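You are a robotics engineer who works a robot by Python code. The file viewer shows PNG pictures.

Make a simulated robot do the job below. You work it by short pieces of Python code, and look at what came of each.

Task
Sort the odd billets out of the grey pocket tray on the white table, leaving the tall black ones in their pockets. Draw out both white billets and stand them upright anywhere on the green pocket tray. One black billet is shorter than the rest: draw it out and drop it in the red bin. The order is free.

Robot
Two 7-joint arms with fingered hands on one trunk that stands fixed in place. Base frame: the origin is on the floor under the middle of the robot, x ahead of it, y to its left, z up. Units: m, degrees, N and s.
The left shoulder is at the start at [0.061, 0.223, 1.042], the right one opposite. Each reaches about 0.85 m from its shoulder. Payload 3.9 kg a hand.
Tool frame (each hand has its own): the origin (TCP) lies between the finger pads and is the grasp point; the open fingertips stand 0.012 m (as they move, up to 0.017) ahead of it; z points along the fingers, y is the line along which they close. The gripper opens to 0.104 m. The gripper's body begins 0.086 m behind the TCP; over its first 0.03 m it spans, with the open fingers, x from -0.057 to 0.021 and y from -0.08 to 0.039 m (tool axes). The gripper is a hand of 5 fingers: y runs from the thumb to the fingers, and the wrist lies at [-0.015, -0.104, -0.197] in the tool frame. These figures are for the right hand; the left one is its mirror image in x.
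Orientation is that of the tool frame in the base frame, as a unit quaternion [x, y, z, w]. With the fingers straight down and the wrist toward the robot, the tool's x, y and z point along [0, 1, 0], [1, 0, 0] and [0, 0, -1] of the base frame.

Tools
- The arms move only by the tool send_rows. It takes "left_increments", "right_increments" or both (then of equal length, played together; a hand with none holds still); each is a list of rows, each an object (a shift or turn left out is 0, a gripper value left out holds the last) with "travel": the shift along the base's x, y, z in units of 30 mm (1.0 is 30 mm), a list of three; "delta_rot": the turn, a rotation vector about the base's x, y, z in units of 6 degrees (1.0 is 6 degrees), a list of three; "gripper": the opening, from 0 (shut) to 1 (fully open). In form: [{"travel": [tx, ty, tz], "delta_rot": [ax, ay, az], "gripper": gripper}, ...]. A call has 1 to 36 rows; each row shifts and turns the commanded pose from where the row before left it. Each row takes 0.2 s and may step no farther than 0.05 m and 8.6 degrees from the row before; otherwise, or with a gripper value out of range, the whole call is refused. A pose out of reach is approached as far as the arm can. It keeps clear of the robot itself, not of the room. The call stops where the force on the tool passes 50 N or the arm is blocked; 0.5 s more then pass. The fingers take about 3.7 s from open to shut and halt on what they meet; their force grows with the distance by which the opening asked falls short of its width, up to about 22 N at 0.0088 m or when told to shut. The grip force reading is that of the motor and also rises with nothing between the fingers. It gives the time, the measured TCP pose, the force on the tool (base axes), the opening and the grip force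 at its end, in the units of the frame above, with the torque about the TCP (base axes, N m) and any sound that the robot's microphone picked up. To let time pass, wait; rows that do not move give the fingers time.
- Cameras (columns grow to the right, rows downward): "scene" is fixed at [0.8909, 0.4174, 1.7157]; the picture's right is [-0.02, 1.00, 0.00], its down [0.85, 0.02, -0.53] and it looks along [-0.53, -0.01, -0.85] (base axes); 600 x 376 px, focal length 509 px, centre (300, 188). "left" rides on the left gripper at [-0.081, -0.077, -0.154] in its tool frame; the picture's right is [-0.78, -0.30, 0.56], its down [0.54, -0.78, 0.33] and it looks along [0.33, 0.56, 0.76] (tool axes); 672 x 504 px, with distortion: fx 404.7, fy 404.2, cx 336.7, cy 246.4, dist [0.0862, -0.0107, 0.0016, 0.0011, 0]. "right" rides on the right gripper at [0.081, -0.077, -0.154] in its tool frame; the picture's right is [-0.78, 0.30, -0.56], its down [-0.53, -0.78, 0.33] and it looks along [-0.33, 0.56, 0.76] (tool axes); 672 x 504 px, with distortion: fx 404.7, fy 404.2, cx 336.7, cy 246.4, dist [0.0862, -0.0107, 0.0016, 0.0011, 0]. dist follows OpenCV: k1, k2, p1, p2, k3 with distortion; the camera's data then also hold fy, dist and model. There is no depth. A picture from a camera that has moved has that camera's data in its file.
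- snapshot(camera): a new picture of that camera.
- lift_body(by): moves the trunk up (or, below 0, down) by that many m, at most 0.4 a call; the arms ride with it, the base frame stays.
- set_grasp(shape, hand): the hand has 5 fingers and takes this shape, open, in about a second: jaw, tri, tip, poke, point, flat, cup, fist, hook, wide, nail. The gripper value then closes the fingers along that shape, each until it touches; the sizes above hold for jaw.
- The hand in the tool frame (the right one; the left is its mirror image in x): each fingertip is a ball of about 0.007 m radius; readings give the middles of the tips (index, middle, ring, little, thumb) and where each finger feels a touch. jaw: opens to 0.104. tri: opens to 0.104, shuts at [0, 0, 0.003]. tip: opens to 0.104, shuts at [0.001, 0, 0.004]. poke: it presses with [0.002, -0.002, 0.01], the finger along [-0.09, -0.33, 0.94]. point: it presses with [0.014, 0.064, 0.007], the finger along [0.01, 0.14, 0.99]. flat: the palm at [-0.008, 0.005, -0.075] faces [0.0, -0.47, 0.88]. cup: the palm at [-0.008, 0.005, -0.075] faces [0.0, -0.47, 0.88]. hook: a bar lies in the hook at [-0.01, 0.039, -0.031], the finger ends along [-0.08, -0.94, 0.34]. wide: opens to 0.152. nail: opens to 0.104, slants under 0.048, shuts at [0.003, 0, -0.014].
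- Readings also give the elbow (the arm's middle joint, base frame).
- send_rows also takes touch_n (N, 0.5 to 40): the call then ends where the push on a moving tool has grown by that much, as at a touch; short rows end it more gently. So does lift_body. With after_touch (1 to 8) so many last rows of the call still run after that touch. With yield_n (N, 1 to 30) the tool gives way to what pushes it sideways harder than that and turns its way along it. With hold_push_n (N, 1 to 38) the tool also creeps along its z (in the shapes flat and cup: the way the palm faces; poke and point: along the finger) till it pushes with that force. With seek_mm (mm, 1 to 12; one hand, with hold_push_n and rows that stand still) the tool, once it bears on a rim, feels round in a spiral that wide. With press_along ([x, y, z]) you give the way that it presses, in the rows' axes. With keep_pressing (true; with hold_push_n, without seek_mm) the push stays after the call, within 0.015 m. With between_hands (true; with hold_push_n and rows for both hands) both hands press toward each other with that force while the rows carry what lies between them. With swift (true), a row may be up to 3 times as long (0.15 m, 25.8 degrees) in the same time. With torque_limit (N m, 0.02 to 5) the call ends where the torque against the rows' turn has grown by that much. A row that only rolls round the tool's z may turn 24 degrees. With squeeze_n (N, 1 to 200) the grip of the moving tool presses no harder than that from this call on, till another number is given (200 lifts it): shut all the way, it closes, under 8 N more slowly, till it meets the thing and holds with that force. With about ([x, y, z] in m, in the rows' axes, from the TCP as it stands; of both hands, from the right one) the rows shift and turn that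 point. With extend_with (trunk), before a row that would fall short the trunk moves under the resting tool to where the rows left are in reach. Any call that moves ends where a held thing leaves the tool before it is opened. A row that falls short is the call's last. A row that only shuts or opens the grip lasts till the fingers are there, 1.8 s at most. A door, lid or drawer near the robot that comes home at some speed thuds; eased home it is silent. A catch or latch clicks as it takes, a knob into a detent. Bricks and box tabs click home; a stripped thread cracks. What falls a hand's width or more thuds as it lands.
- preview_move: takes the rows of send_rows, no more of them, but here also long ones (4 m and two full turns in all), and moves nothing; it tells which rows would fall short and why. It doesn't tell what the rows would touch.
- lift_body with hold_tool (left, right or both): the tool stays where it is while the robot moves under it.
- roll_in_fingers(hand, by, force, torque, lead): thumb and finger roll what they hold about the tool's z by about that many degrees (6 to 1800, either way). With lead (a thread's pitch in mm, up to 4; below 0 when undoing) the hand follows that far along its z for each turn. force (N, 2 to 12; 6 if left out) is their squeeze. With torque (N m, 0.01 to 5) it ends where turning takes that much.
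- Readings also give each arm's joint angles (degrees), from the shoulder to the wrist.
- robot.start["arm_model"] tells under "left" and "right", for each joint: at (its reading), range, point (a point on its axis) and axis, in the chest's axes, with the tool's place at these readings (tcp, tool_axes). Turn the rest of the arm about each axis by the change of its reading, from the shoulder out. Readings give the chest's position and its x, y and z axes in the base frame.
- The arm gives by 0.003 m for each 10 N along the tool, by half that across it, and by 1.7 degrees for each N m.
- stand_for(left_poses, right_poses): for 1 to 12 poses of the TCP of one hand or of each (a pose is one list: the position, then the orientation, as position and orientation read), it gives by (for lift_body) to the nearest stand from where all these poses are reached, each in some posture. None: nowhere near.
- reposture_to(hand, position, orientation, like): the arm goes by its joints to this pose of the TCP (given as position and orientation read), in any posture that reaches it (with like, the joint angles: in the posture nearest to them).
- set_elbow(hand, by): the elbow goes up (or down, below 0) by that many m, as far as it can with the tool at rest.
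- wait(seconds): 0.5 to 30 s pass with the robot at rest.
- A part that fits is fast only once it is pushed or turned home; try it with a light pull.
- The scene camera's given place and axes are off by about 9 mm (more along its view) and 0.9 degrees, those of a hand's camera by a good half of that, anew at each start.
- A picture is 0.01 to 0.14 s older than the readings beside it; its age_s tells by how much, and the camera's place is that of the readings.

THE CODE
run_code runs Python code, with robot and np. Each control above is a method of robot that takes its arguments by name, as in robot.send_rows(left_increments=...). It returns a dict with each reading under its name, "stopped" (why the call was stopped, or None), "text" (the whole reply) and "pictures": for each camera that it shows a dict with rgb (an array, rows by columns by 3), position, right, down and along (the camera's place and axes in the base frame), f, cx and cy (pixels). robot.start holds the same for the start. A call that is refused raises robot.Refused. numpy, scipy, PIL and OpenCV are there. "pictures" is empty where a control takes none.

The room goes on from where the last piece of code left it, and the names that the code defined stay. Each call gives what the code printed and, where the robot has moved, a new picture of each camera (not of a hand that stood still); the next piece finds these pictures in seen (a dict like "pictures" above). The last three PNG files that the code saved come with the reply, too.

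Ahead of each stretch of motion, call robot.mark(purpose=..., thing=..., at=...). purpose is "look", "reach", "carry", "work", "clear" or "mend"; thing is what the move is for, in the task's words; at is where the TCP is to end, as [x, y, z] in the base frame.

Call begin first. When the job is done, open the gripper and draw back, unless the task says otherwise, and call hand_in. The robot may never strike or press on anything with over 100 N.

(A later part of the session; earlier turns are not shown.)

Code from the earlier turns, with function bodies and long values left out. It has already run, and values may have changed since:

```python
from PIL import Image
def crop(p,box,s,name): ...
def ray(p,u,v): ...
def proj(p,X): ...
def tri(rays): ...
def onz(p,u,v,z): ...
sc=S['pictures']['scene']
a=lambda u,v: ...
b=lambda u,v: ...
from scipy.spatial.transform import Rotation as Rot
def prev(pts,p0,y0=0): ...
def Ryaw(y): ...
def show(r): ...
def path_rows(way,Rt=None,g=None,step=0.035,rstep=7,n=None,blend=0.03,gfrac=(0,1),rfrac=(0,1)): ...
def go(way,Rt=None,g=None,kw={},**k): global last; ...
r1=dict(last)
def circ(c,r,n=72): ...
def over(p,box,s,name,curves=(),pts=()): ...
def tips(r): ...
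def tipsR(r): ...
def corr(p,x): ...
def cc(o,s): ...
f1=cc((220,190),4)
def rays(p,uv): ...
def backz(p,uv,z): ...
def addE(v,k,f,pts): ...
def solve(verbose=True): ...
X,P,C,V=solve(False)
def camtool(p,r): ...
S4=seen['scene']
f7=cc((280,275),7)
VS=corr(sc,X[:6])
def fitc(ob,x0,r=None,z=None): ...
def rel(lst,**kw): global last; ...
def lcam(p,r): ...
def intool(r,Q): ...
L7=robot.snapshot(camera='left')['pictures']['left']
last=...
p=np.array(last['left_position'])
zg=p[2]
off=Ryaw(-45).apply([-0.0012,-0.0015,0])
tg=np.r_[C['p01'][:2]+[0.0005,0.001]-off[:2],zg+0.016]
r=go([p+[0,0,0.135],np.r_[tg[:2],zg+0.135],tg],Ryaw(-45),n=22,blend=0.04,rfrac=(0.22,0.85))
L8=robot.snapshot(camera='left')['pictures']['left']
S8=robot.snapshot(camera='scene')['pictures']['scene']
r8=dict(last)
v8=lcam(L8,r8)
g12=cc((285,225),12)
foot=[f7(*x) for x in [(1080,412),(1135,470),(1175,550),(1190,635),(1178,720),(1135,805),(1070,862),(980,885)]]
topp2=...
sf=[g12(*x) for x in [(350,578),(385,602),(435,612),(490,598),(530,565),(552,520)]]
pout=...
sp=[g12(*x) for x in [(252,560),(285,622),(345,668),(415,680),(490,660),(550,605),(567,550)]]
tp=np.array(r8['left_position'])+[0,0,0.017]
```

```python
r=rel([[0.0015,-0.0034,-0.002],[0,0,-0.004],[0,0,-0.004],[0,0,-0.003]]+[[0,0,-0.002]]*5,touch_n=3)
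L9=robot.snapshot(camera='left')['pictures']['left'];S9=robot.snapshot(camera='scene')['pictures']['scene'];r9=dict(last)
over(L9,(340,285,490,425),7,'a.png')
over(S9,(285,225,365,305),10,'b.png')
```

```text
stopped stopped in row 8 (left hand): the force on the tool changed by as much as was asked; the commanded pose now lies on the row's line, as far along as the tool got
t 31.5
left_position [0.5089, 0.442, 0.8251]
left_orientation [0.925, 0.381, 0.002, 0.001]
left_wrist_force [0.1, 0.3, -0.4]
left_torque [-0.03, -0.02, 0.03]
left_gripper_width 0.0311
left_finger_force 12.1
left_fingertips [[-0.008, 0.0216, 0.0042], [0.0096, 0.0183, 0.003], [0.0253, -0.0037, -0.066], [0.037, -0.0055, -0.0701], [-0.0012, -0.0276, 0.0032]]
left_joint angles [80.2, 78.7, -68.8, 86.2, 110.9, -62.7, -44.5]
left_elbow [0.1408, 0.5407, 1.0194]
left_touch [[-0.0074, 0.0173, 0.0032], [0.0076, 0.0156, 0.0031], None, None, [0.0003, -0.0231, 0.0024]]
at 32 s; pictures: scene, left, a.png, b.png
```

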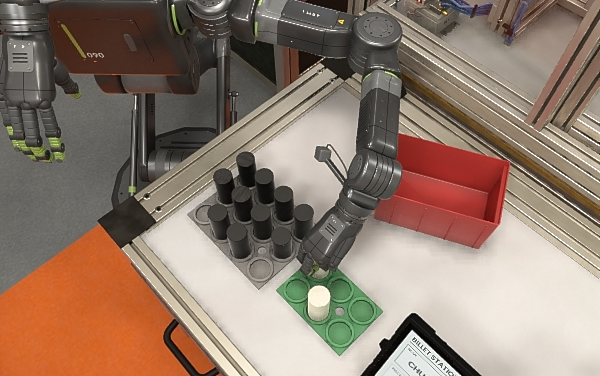

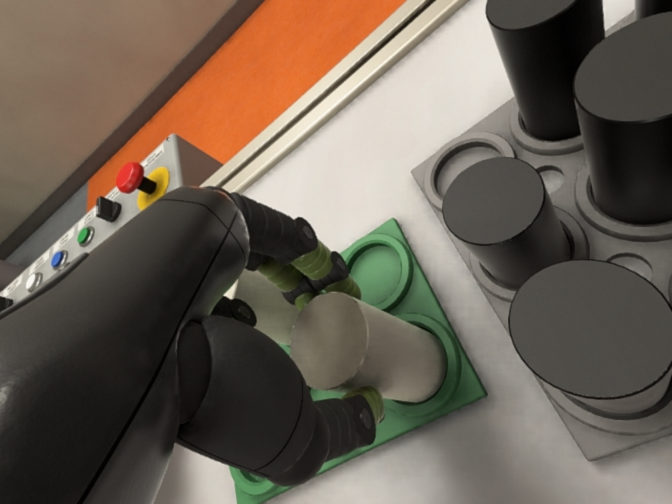

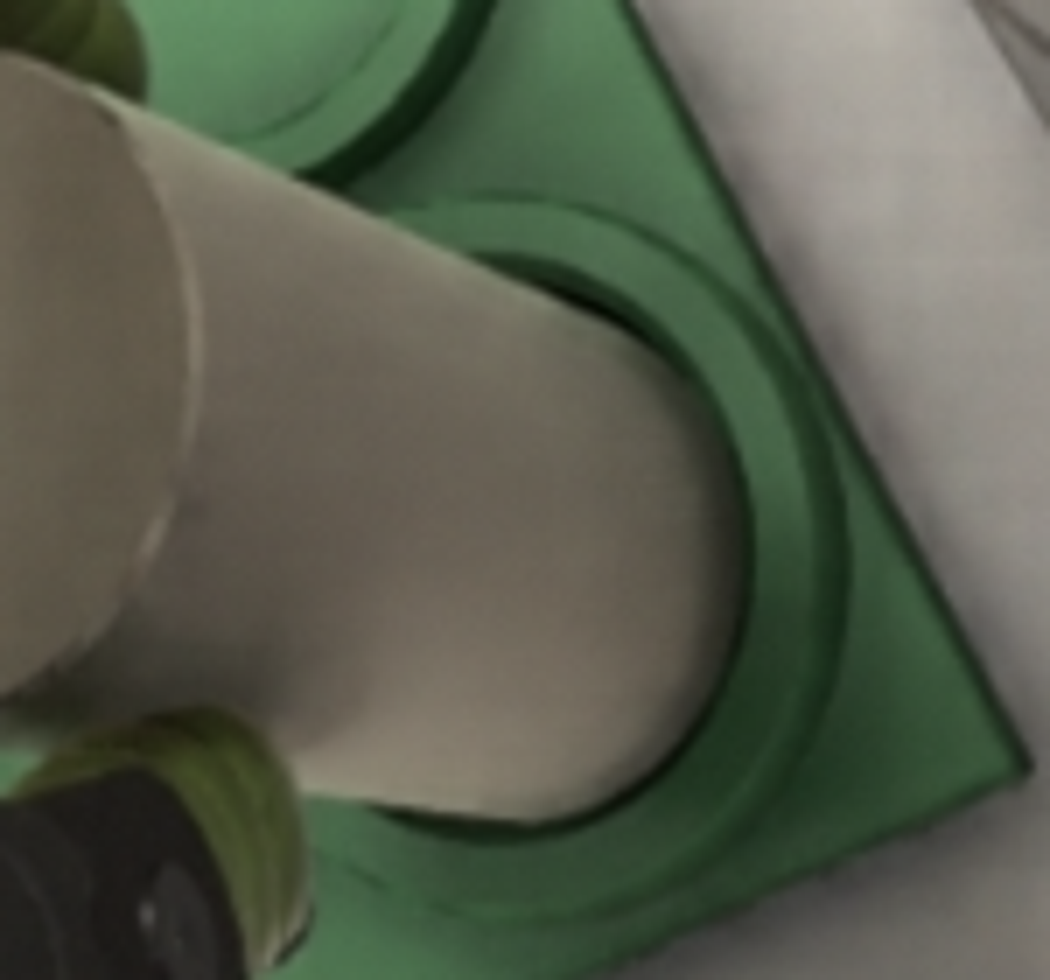

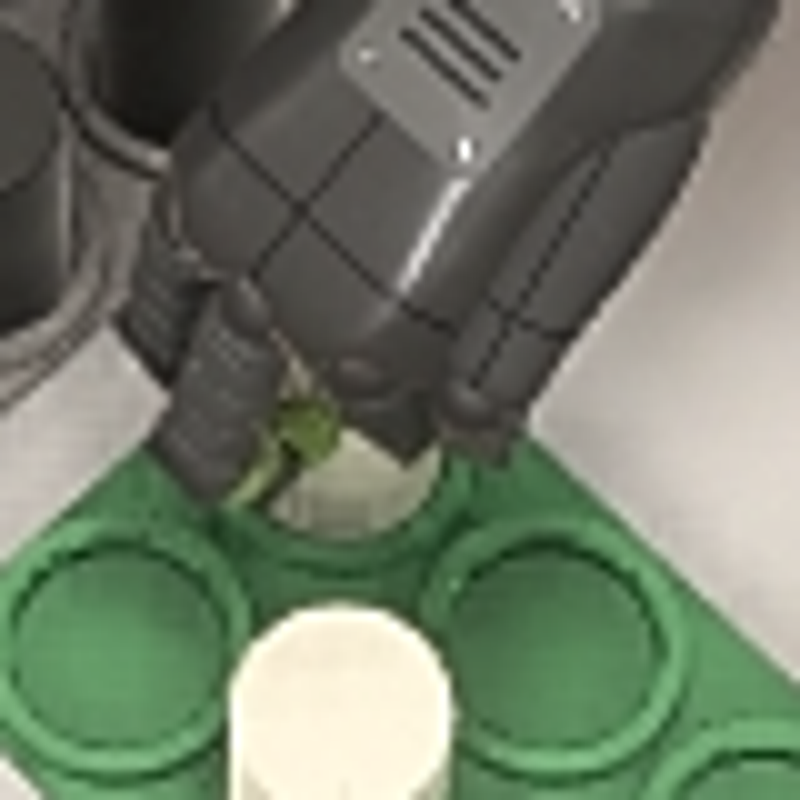

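```python
p=np.array(last['left_position'])
robot.mark(purpose='clear',thing='second white billet',at=[float(p[0]),float(p[1]),0.88])
r=robot.send_rows(left_increments=[{'gripper':0.57}]);last=r;print(r['left_gripper_width'],r.get('left_touch'))
assert r['left_gripper_width']>0.053
p=np.array(last['left_position'])
tg=np.r_[C['S'][:2]+[0.0015,0.0008],0.858]
robot.mark(purpose='reach',thing='short black billet',at=[float(tg[0]),float(tg[1]),0.814])
r=go([np.r_[p[:2],0.885],np.r_[tg[:2],0.885],tg],Ryaw(0),n=11,blend=0.025,rfrac=(0.2,1))
L10=robot.snapshot(camera='left')['pictures']['left'];r10=dict(last);v10=lcam(L10,r10)
over(v10,(220,190,580,504),4,'a.png',[circ(C[k],X[14]) for k in ['S','r1b','c']],tips(last))
Rr=Rot.from_quat(r1['left_orientation'])
for nm,uv in {'IP':f1(610,1000),'MPout':f1(290,1225)}.items():
    o,d=ray(V['L1'],*uv);o=Rr.inv().apply(o-np.array(r1['left_position']));d=Rr.inv().apply(d)
    print(nm,[o+d*(x-o[0])/d[0] for x in (-0.012,-0.008,-0.004,0)])
```

```text
0.0587 None
11 rows
stopped None
t 35.7
left_position [0.4657, 0.3669, 0.8603]
left_orientation [0.707, 0.707, 0.0, 0.001]
left_wrist_force [-0.4, -0.1, 0.5]
left_torque [0.01, -0.04, 0.04]
left_gripper_width 0.0587
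left_finger_force 0.0
left_fingertips [[-0.0086, 0.0373, 0.0046], [0.009, 0.036, 0.0042], [0.0256, -0.0064, -0.056], [0.036, -0.0083, -0.0623], [0.0002, -0.0388, 0.003]]
left_joint angles [82.3, 85.0, -67.5, 122.8, 67.3, -65.7, 41.8]
left_elbow [0.1091, 0.5493, 1.0338]
IP [array([-0.012 , -0.0462, -0.026 ]), array([-0.008 , -0.0449, -0.0185]), array([-0.004 , -0.0436, -0.011 ]), array([ 0.    , -0.0423, -0.0034])]
MPout [array([-0.012 , -0.0568, -0.0706]), array([-0.008 , -0.0561, -0.0657]), array([-0.004 , -0.0555, -0.0608]), array([ 0.    , -0.0548, -0.0558])]
at 36 s; pictures: scene, left, a.png
```

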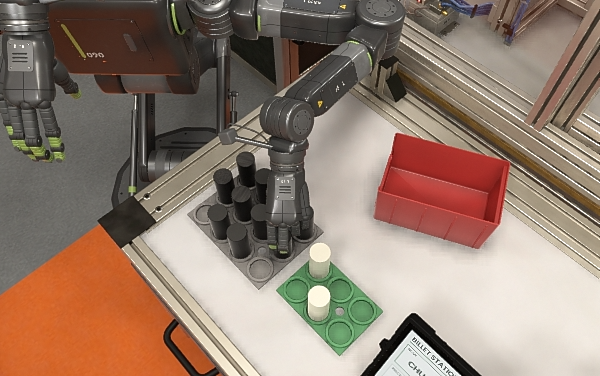

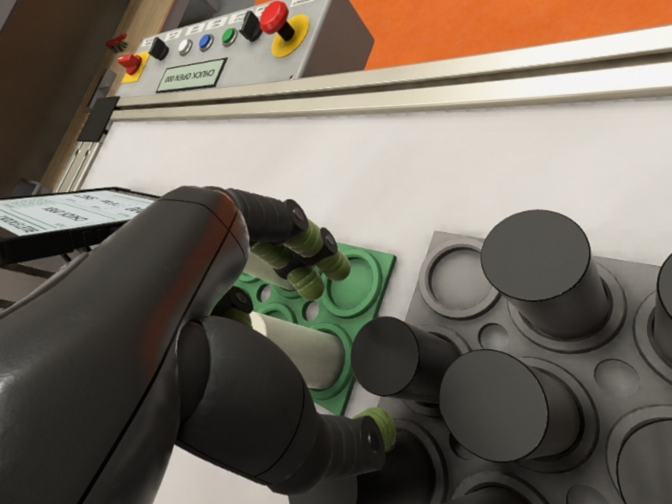

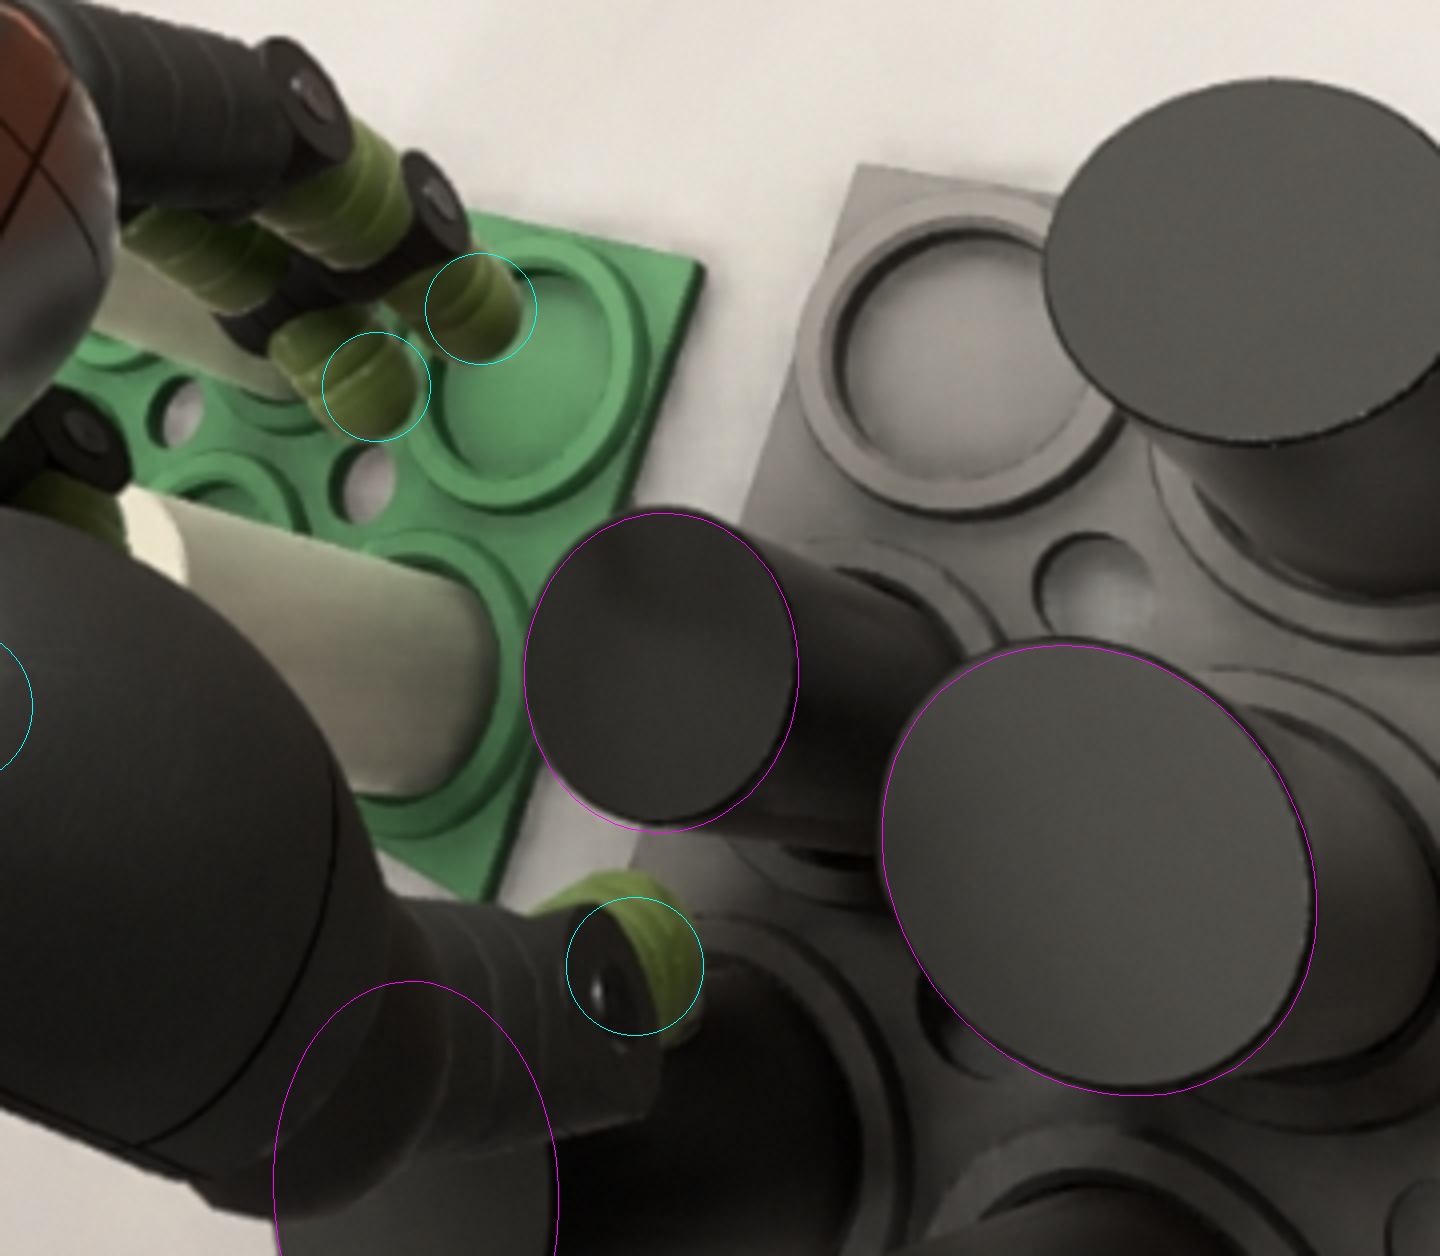

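```python
tg=np.array([0.4660,0.3686,0.8135])
robot.mark(purpose='reach',thing='short black billet',at=[float(x) for x in tg])
r=go([tg+[0,0,0.035],tg],Ryaw(0),n=5,blend=0.006,kw=dict(touch_n=3))
L11=robot.snapshot(camera='left')['pictures']['left'];r11=dict(last)
if r['stopped'] is None and not r.get('left_touch'):
    r=robot.send_rows(left_increments=[{'gripper':0.0}],squeeze_n=12);last=r;show(r)
Image.fromarray(L11['rgb']).save('a.png')
for n,(u,v) in {'binfootL':(749,437),'binfootR':(957,497)}.items(): print(n,onz(VS,u/2,v/2,0.753))
for z in (0.85,0.87,0.89):
    q=np.array([onz(VS,u/2,v/2,z)[:2] for u,v in ((756,378),(997,449),(1019,324),(792,267))]);print(z,q.round(3).tolist(),q.mean(0))
over(sc,(360,120,520,260),7,'b.png')
```

```text
5 rows
stopped None
t 38.0
left_position [0.4647, 0.3705, 0.8139]
left_orientation [0.707, 0.707, 0.0, 0.001]
left_wrist_force [0.7, -0.1, -0.2]
left_torque [-0.01, 0.0, 0.01]
left_gripper_width 0.0587
left_finger_force 0.1
left_fingertips [[-0.0086, 0.0373, 0.0046], [0.009, 0.036, 0.0042], [0.0256, -0.0064, -0.056], [0.036, -0.0083, -0.0623], [0.0002, -0.0388, 0.003]]
left_joint angles [76.6, 85.4, -70.8, 122.5, 60.9, -58.7, 44.5]
left_elbow [0.1074, 0.5484, 1.0296]
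stopped None
t 39.9
left_position [0.4646, 0.3705, 0.8137]
left_orientation [0.707, 0.707, 0.0, 0.001]
left_wrist_force [0.0, -0.6, 0.0]
left_torque [0.0, 0.0, -0.02]
left_gripper_width 0.034
left_finger_force 12.0
left_fingertips [[-0.0086, 0.024, 0.0033], [0.009, 0.0205, 0.0042], [0.0251, -0.0072, -0.0613], [0.0356, -0.0079, -0.0667], [-0.0005, -0.0248, 0.0024]]
left_joint angles [76.6, 85.4, -70.9, 122.5, 60.8, -58.6, 44.6]
left_elbow [0.1074, 0.5484, 1.0296]
left_mean force [0.07, -0.04, 0.36]
left_touch [[-0.0073, 0.0189, 0.0042], [0.0072, 0.0161, 0.0042], None, None, [-0.0004, -0.0201, 0.0032]]
right_mean force [-0.01, 0.02, -0.15]
binfootL [0.386  0.5628 0.753 ]
binfootR [0.4522 0.7744 0.753 ]
0.85 [[0.371, 0.559], [0.446, 0.785], [0.301, 0.834], [0.231, 0.606]] [0.337 0.696]
0.87 [[0.383, 0.556], [0.456, 0.777], [0.314, 0.824], [0.246, 0.601]] [0.3498 0.6898]
0.89 [[0.395, 0.553], [0.467, 0.769], [0.328, 0.815], [0.262, 0.597]] [0.3627 0.6836]
at 40 s; pictures: scene, left, a.png, b.png
```

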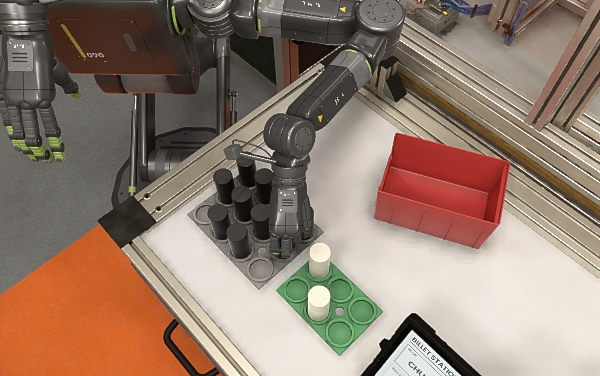

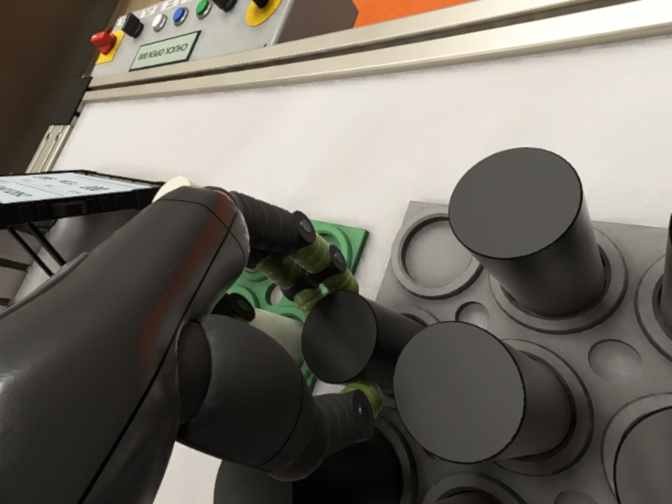

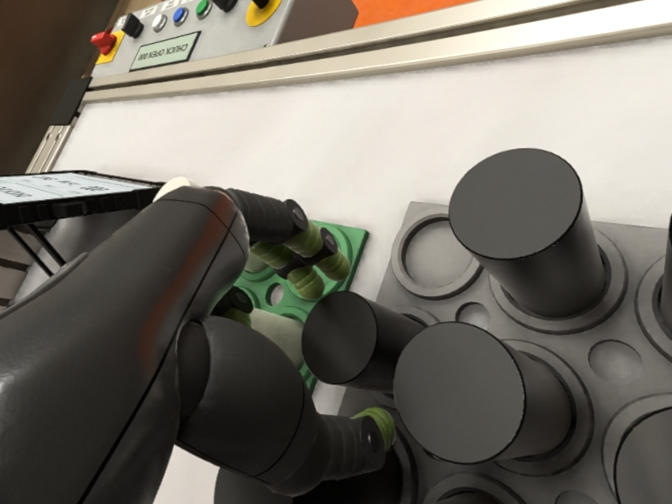

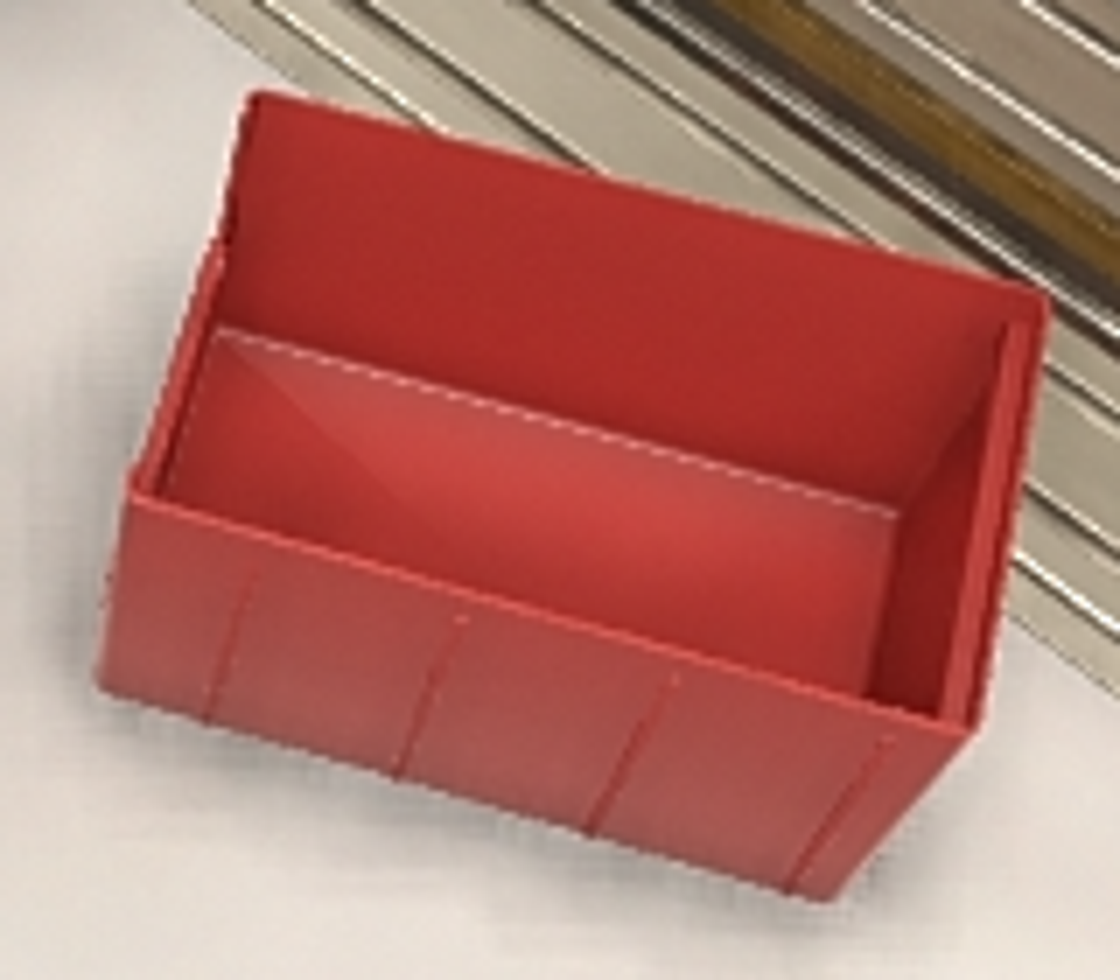

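```python
over(S4,(280,0,600,160),4,'a.png')
over(S8,(280,0,600,160),4,'b.png')
p=np.array(last['left_position'])
for yw in (0,45,70):
    r=prev([[p[0],p[1],0.96,0],[0.352,0.68,0.96,yw],[0.352,0.68,0.845,yw],[0.352,0.68,0.98,yw]],p)
```

```text
every row is in reach
left fingertips at the last pose, as now bent (base frame): [[0.378, 0.67, 0.975], [0.375, 0.688, 0.975], [0.347, 0.704, 1.04], [0.347, 0.715, 1.046], [0.329, 0.679, 0.976]]
every row is in reach
left fingertips at the last pose, as now bent (base frame): [[0.377, 0.69, 0.975], [0.362, 0.7, 0.975], [0.331, 0.692, 1.04], [0.323, 0.699, 1.046], [0.336, 0.661, 0.976]]
every row is in reach
left fingertips at the last pose, as now bent (base frame): [[0.37, 0.698, 0.975], [0.352, 0.702, 0.975], [0.328, 0.681, 1.04], [0.318, 0.685, 1.046], [0.345, 0.655, 0.976]]
at 40 s; pictures: scene, a.png, b.png
```

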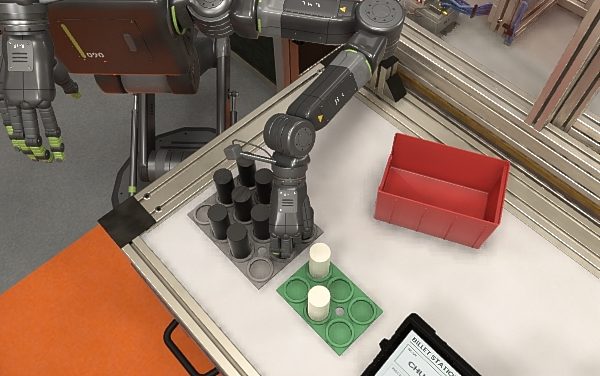

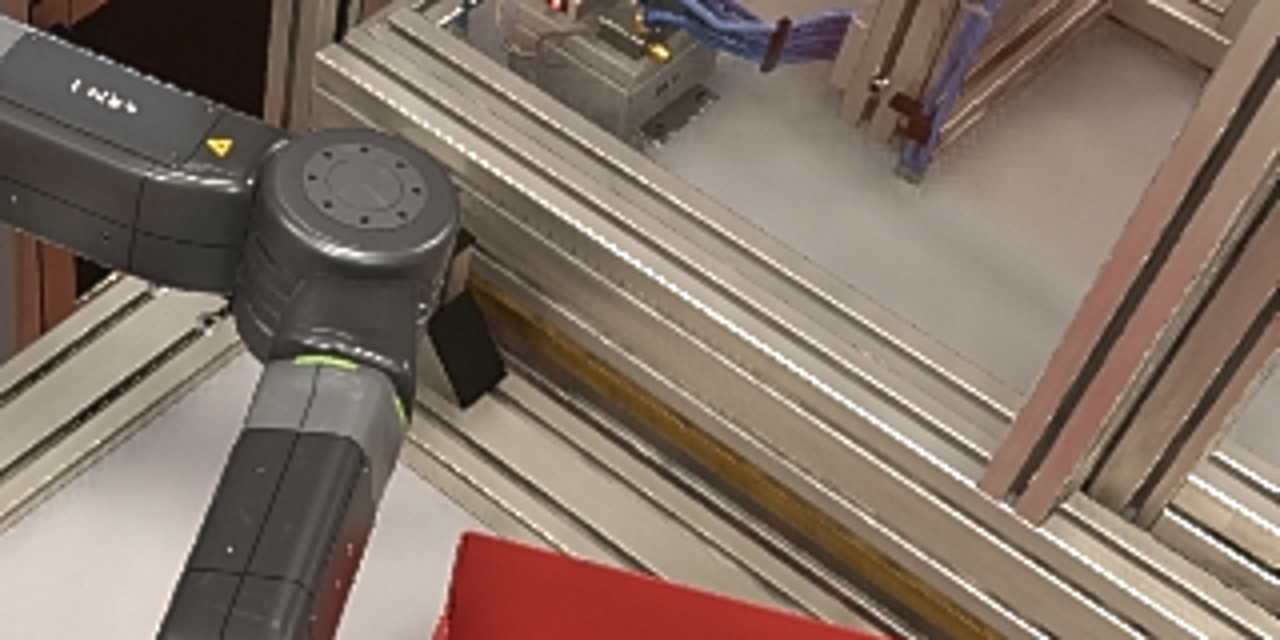

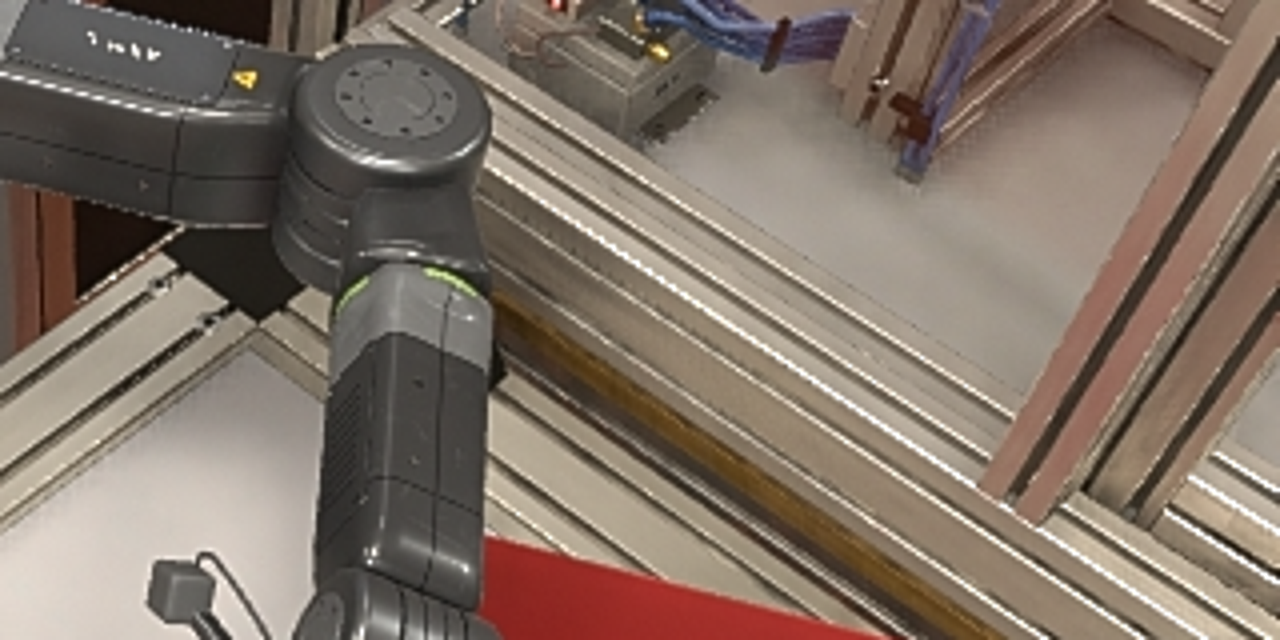

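```python
p=np.array(last['left_position'])
tg=np.array([0.364,0.688,0.855])
robot.mark(purpose='carry',thing='short black billet',at=[float(x) for x in tg])
r=go([np.r_[p[:2],0.97],np.r_[tg[:2],0.97],tg],Ryaw(65),n=23,blend=0.045,rfrac=(0.22,0.82))
```

```text
23 rows
stopped None
t 45.0
left_position [0.365, 0.6854, 0.8557]
left_orientation [0.216, 0.976, 0.0, -0.002]
left_wrist_force [0.2, 0.6, -1.0]
left_torque [0.01, 0.01, -0.01]
left_gripper_width 0.0339
left_finger_force 11.8
left_fingertips [[-0.0086, 0.024, 0.0033], [0.009, 0.0205, 0.0042], [0.0253, -0.0055, -0.0657], [0.0368, -0.0066, -0.07], [-0.0005, -0.0248, 0.0024]]
left_joint angles [87.2, 103.1, -77.5, 97.5, 59.5, -72.0, 65.2]
left_elbow [0.0085, 0.5471, 1.0581]
left_touch [[-0.0076, 0.019, 0.0045], [0.0071, 0.0176, 0.0043], None, None, [0.0002, -0.0188, 0.0028]]
at 45 s; pictures: scene, left
```

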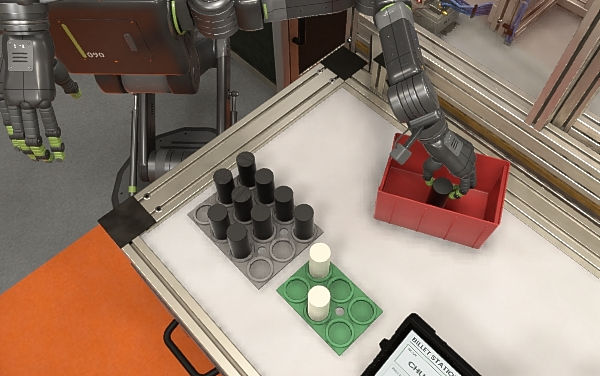

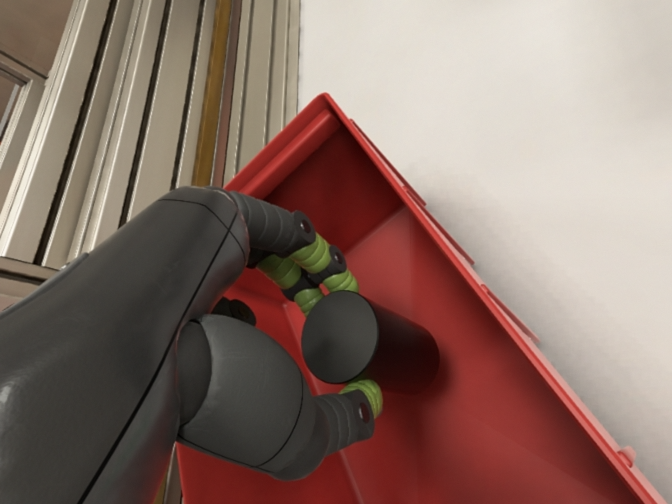

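```python
p=np.array(last['left_position'])
tg=[0.39,0.58,1.03]
robot.mark(purpose='clear',thing='short black billet',at=tg)
r=robot.send_rows(left_increments=[{'gripper':0.6}]);last=r;print(r['text'][:520]);print([ (k,r[k]) for k in r if 'sound' in k or 'heard' in k])
assert r['left_gripper_width']>0.055
r=go([np.r_[p[:2],0.99],tg],None,g=1.0,n=9,blend=0.05,gfrac=(0.25,1))
SF=robot.snapshot(camera='scene')['pictures']['scene']
over(SF,(170,120,520,365),4,'a.png')
over(sc,(170,120,520,365),4,'b.png')
```

```text
t: 46.6
left_position: [0.3647, 0.685, 0.856]
left_orientation: [0.217, 0.976, -0.001, -0.002]
left_wrist_force: [0.2, 0.2, 0.0]
left_mean force: [0.03, 0.04, -0.45]
left_torque: [-0.01, -0.01, -0.02]
left_gripper_width: 0.0614
left_finger_force: 0.2
left_shape: tri
left_fingertips: [[-0.0095, 0.0379, 0.0043], [0.0092, 0.0375, 0.0038], [0.0255, -0.0068, -0.0543], [0.036, -0.0082, -0.0613], [0.0008, -0.0388, 0.0029]]
left_joint angles: [87.2, 103.1, -77.5, 97.5, 59.6, -72.0, 65.2]
left_elbow: [0.0087, 0.5477, 1.0578
[]
9 rows
stopped None
t 48.9
left_position [0.3889, 0.5826, 1.0272]
left_orientation [0.216, 0.976, 0.0, -0.002]
left_wrist_force [-0.7, -0.4, -0.8]
left_torque [0.01, 0.04, 0.0]
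left_gripper_width 0.1035
left_finger_force 0.0
left_fingertips [[-0.0094, 0.0594, 0.0034], [0.0084, 0.0593, 0.0037], [0.0255, -0.0068, -0.0543], [0.036, -0.0082, -0.0613], [-0.0002, -0.06, 0.0017]]
left_joint angles [95.6, 87.6, -49.6, 103.0, 58.1, -113.6, 62.4]
left_elbow [0.0893, 0.5516, 1.0517]
at 49 s; pictures: scene, left, a.png, b.png
```

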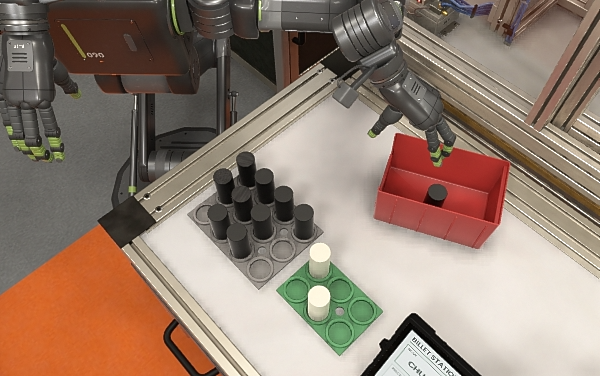

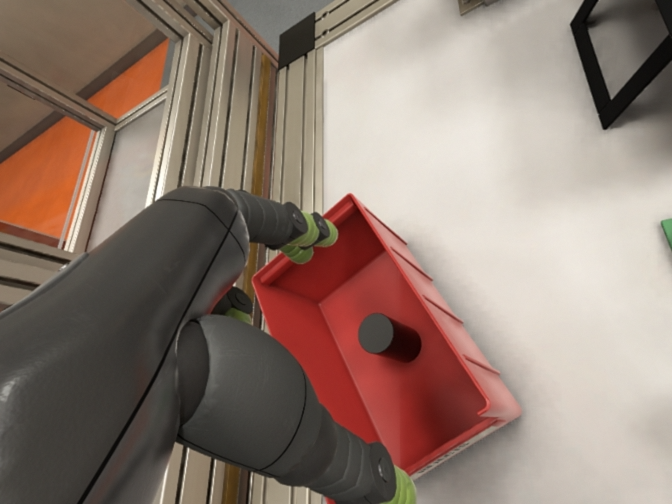

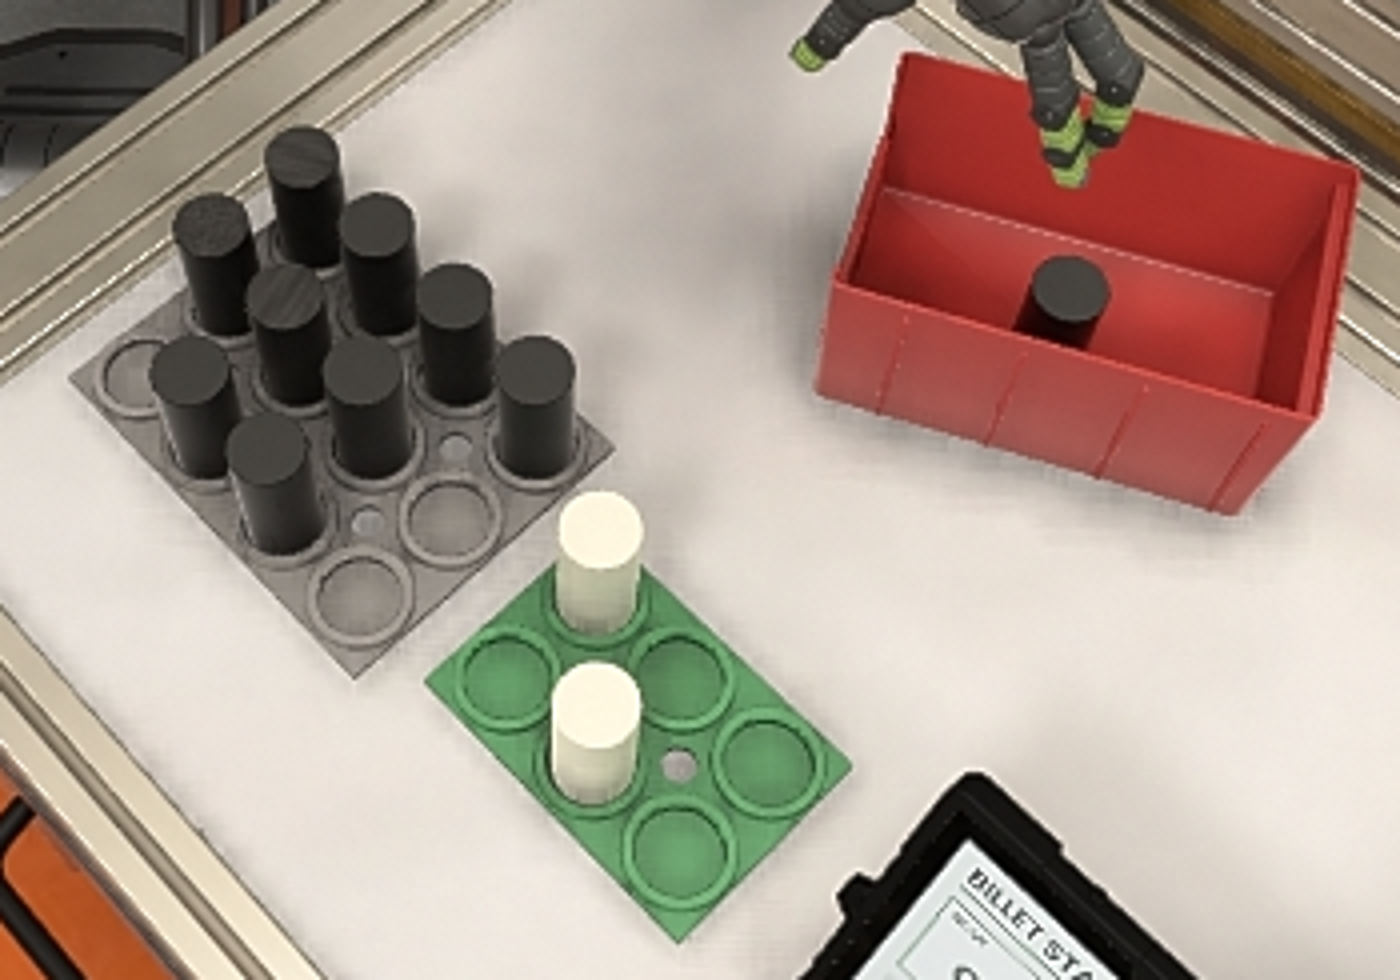

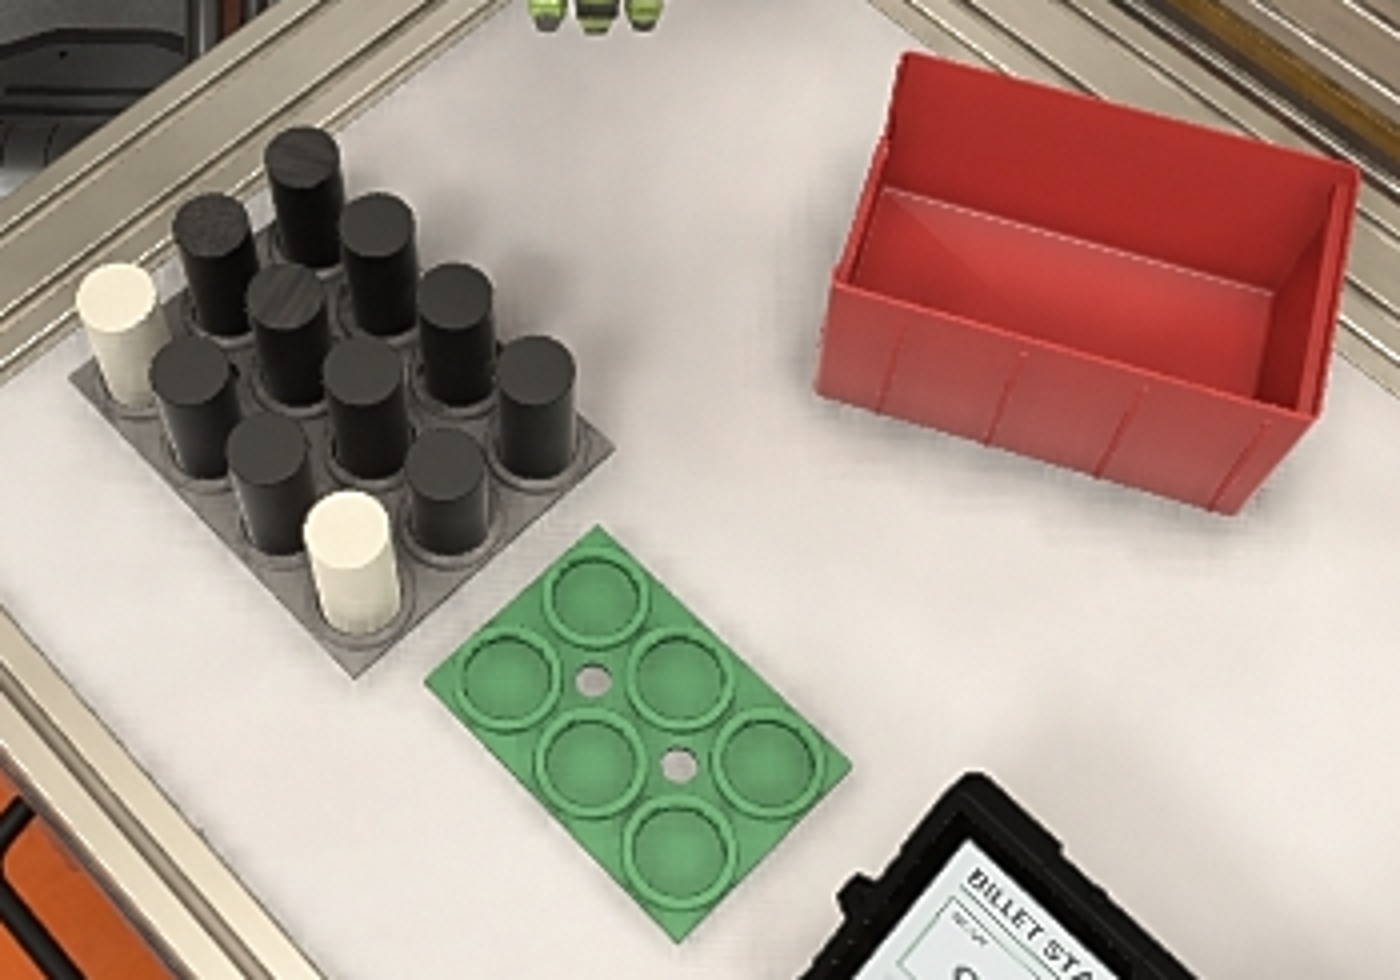

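Request:
hand_in()

```text
Handed in.
```

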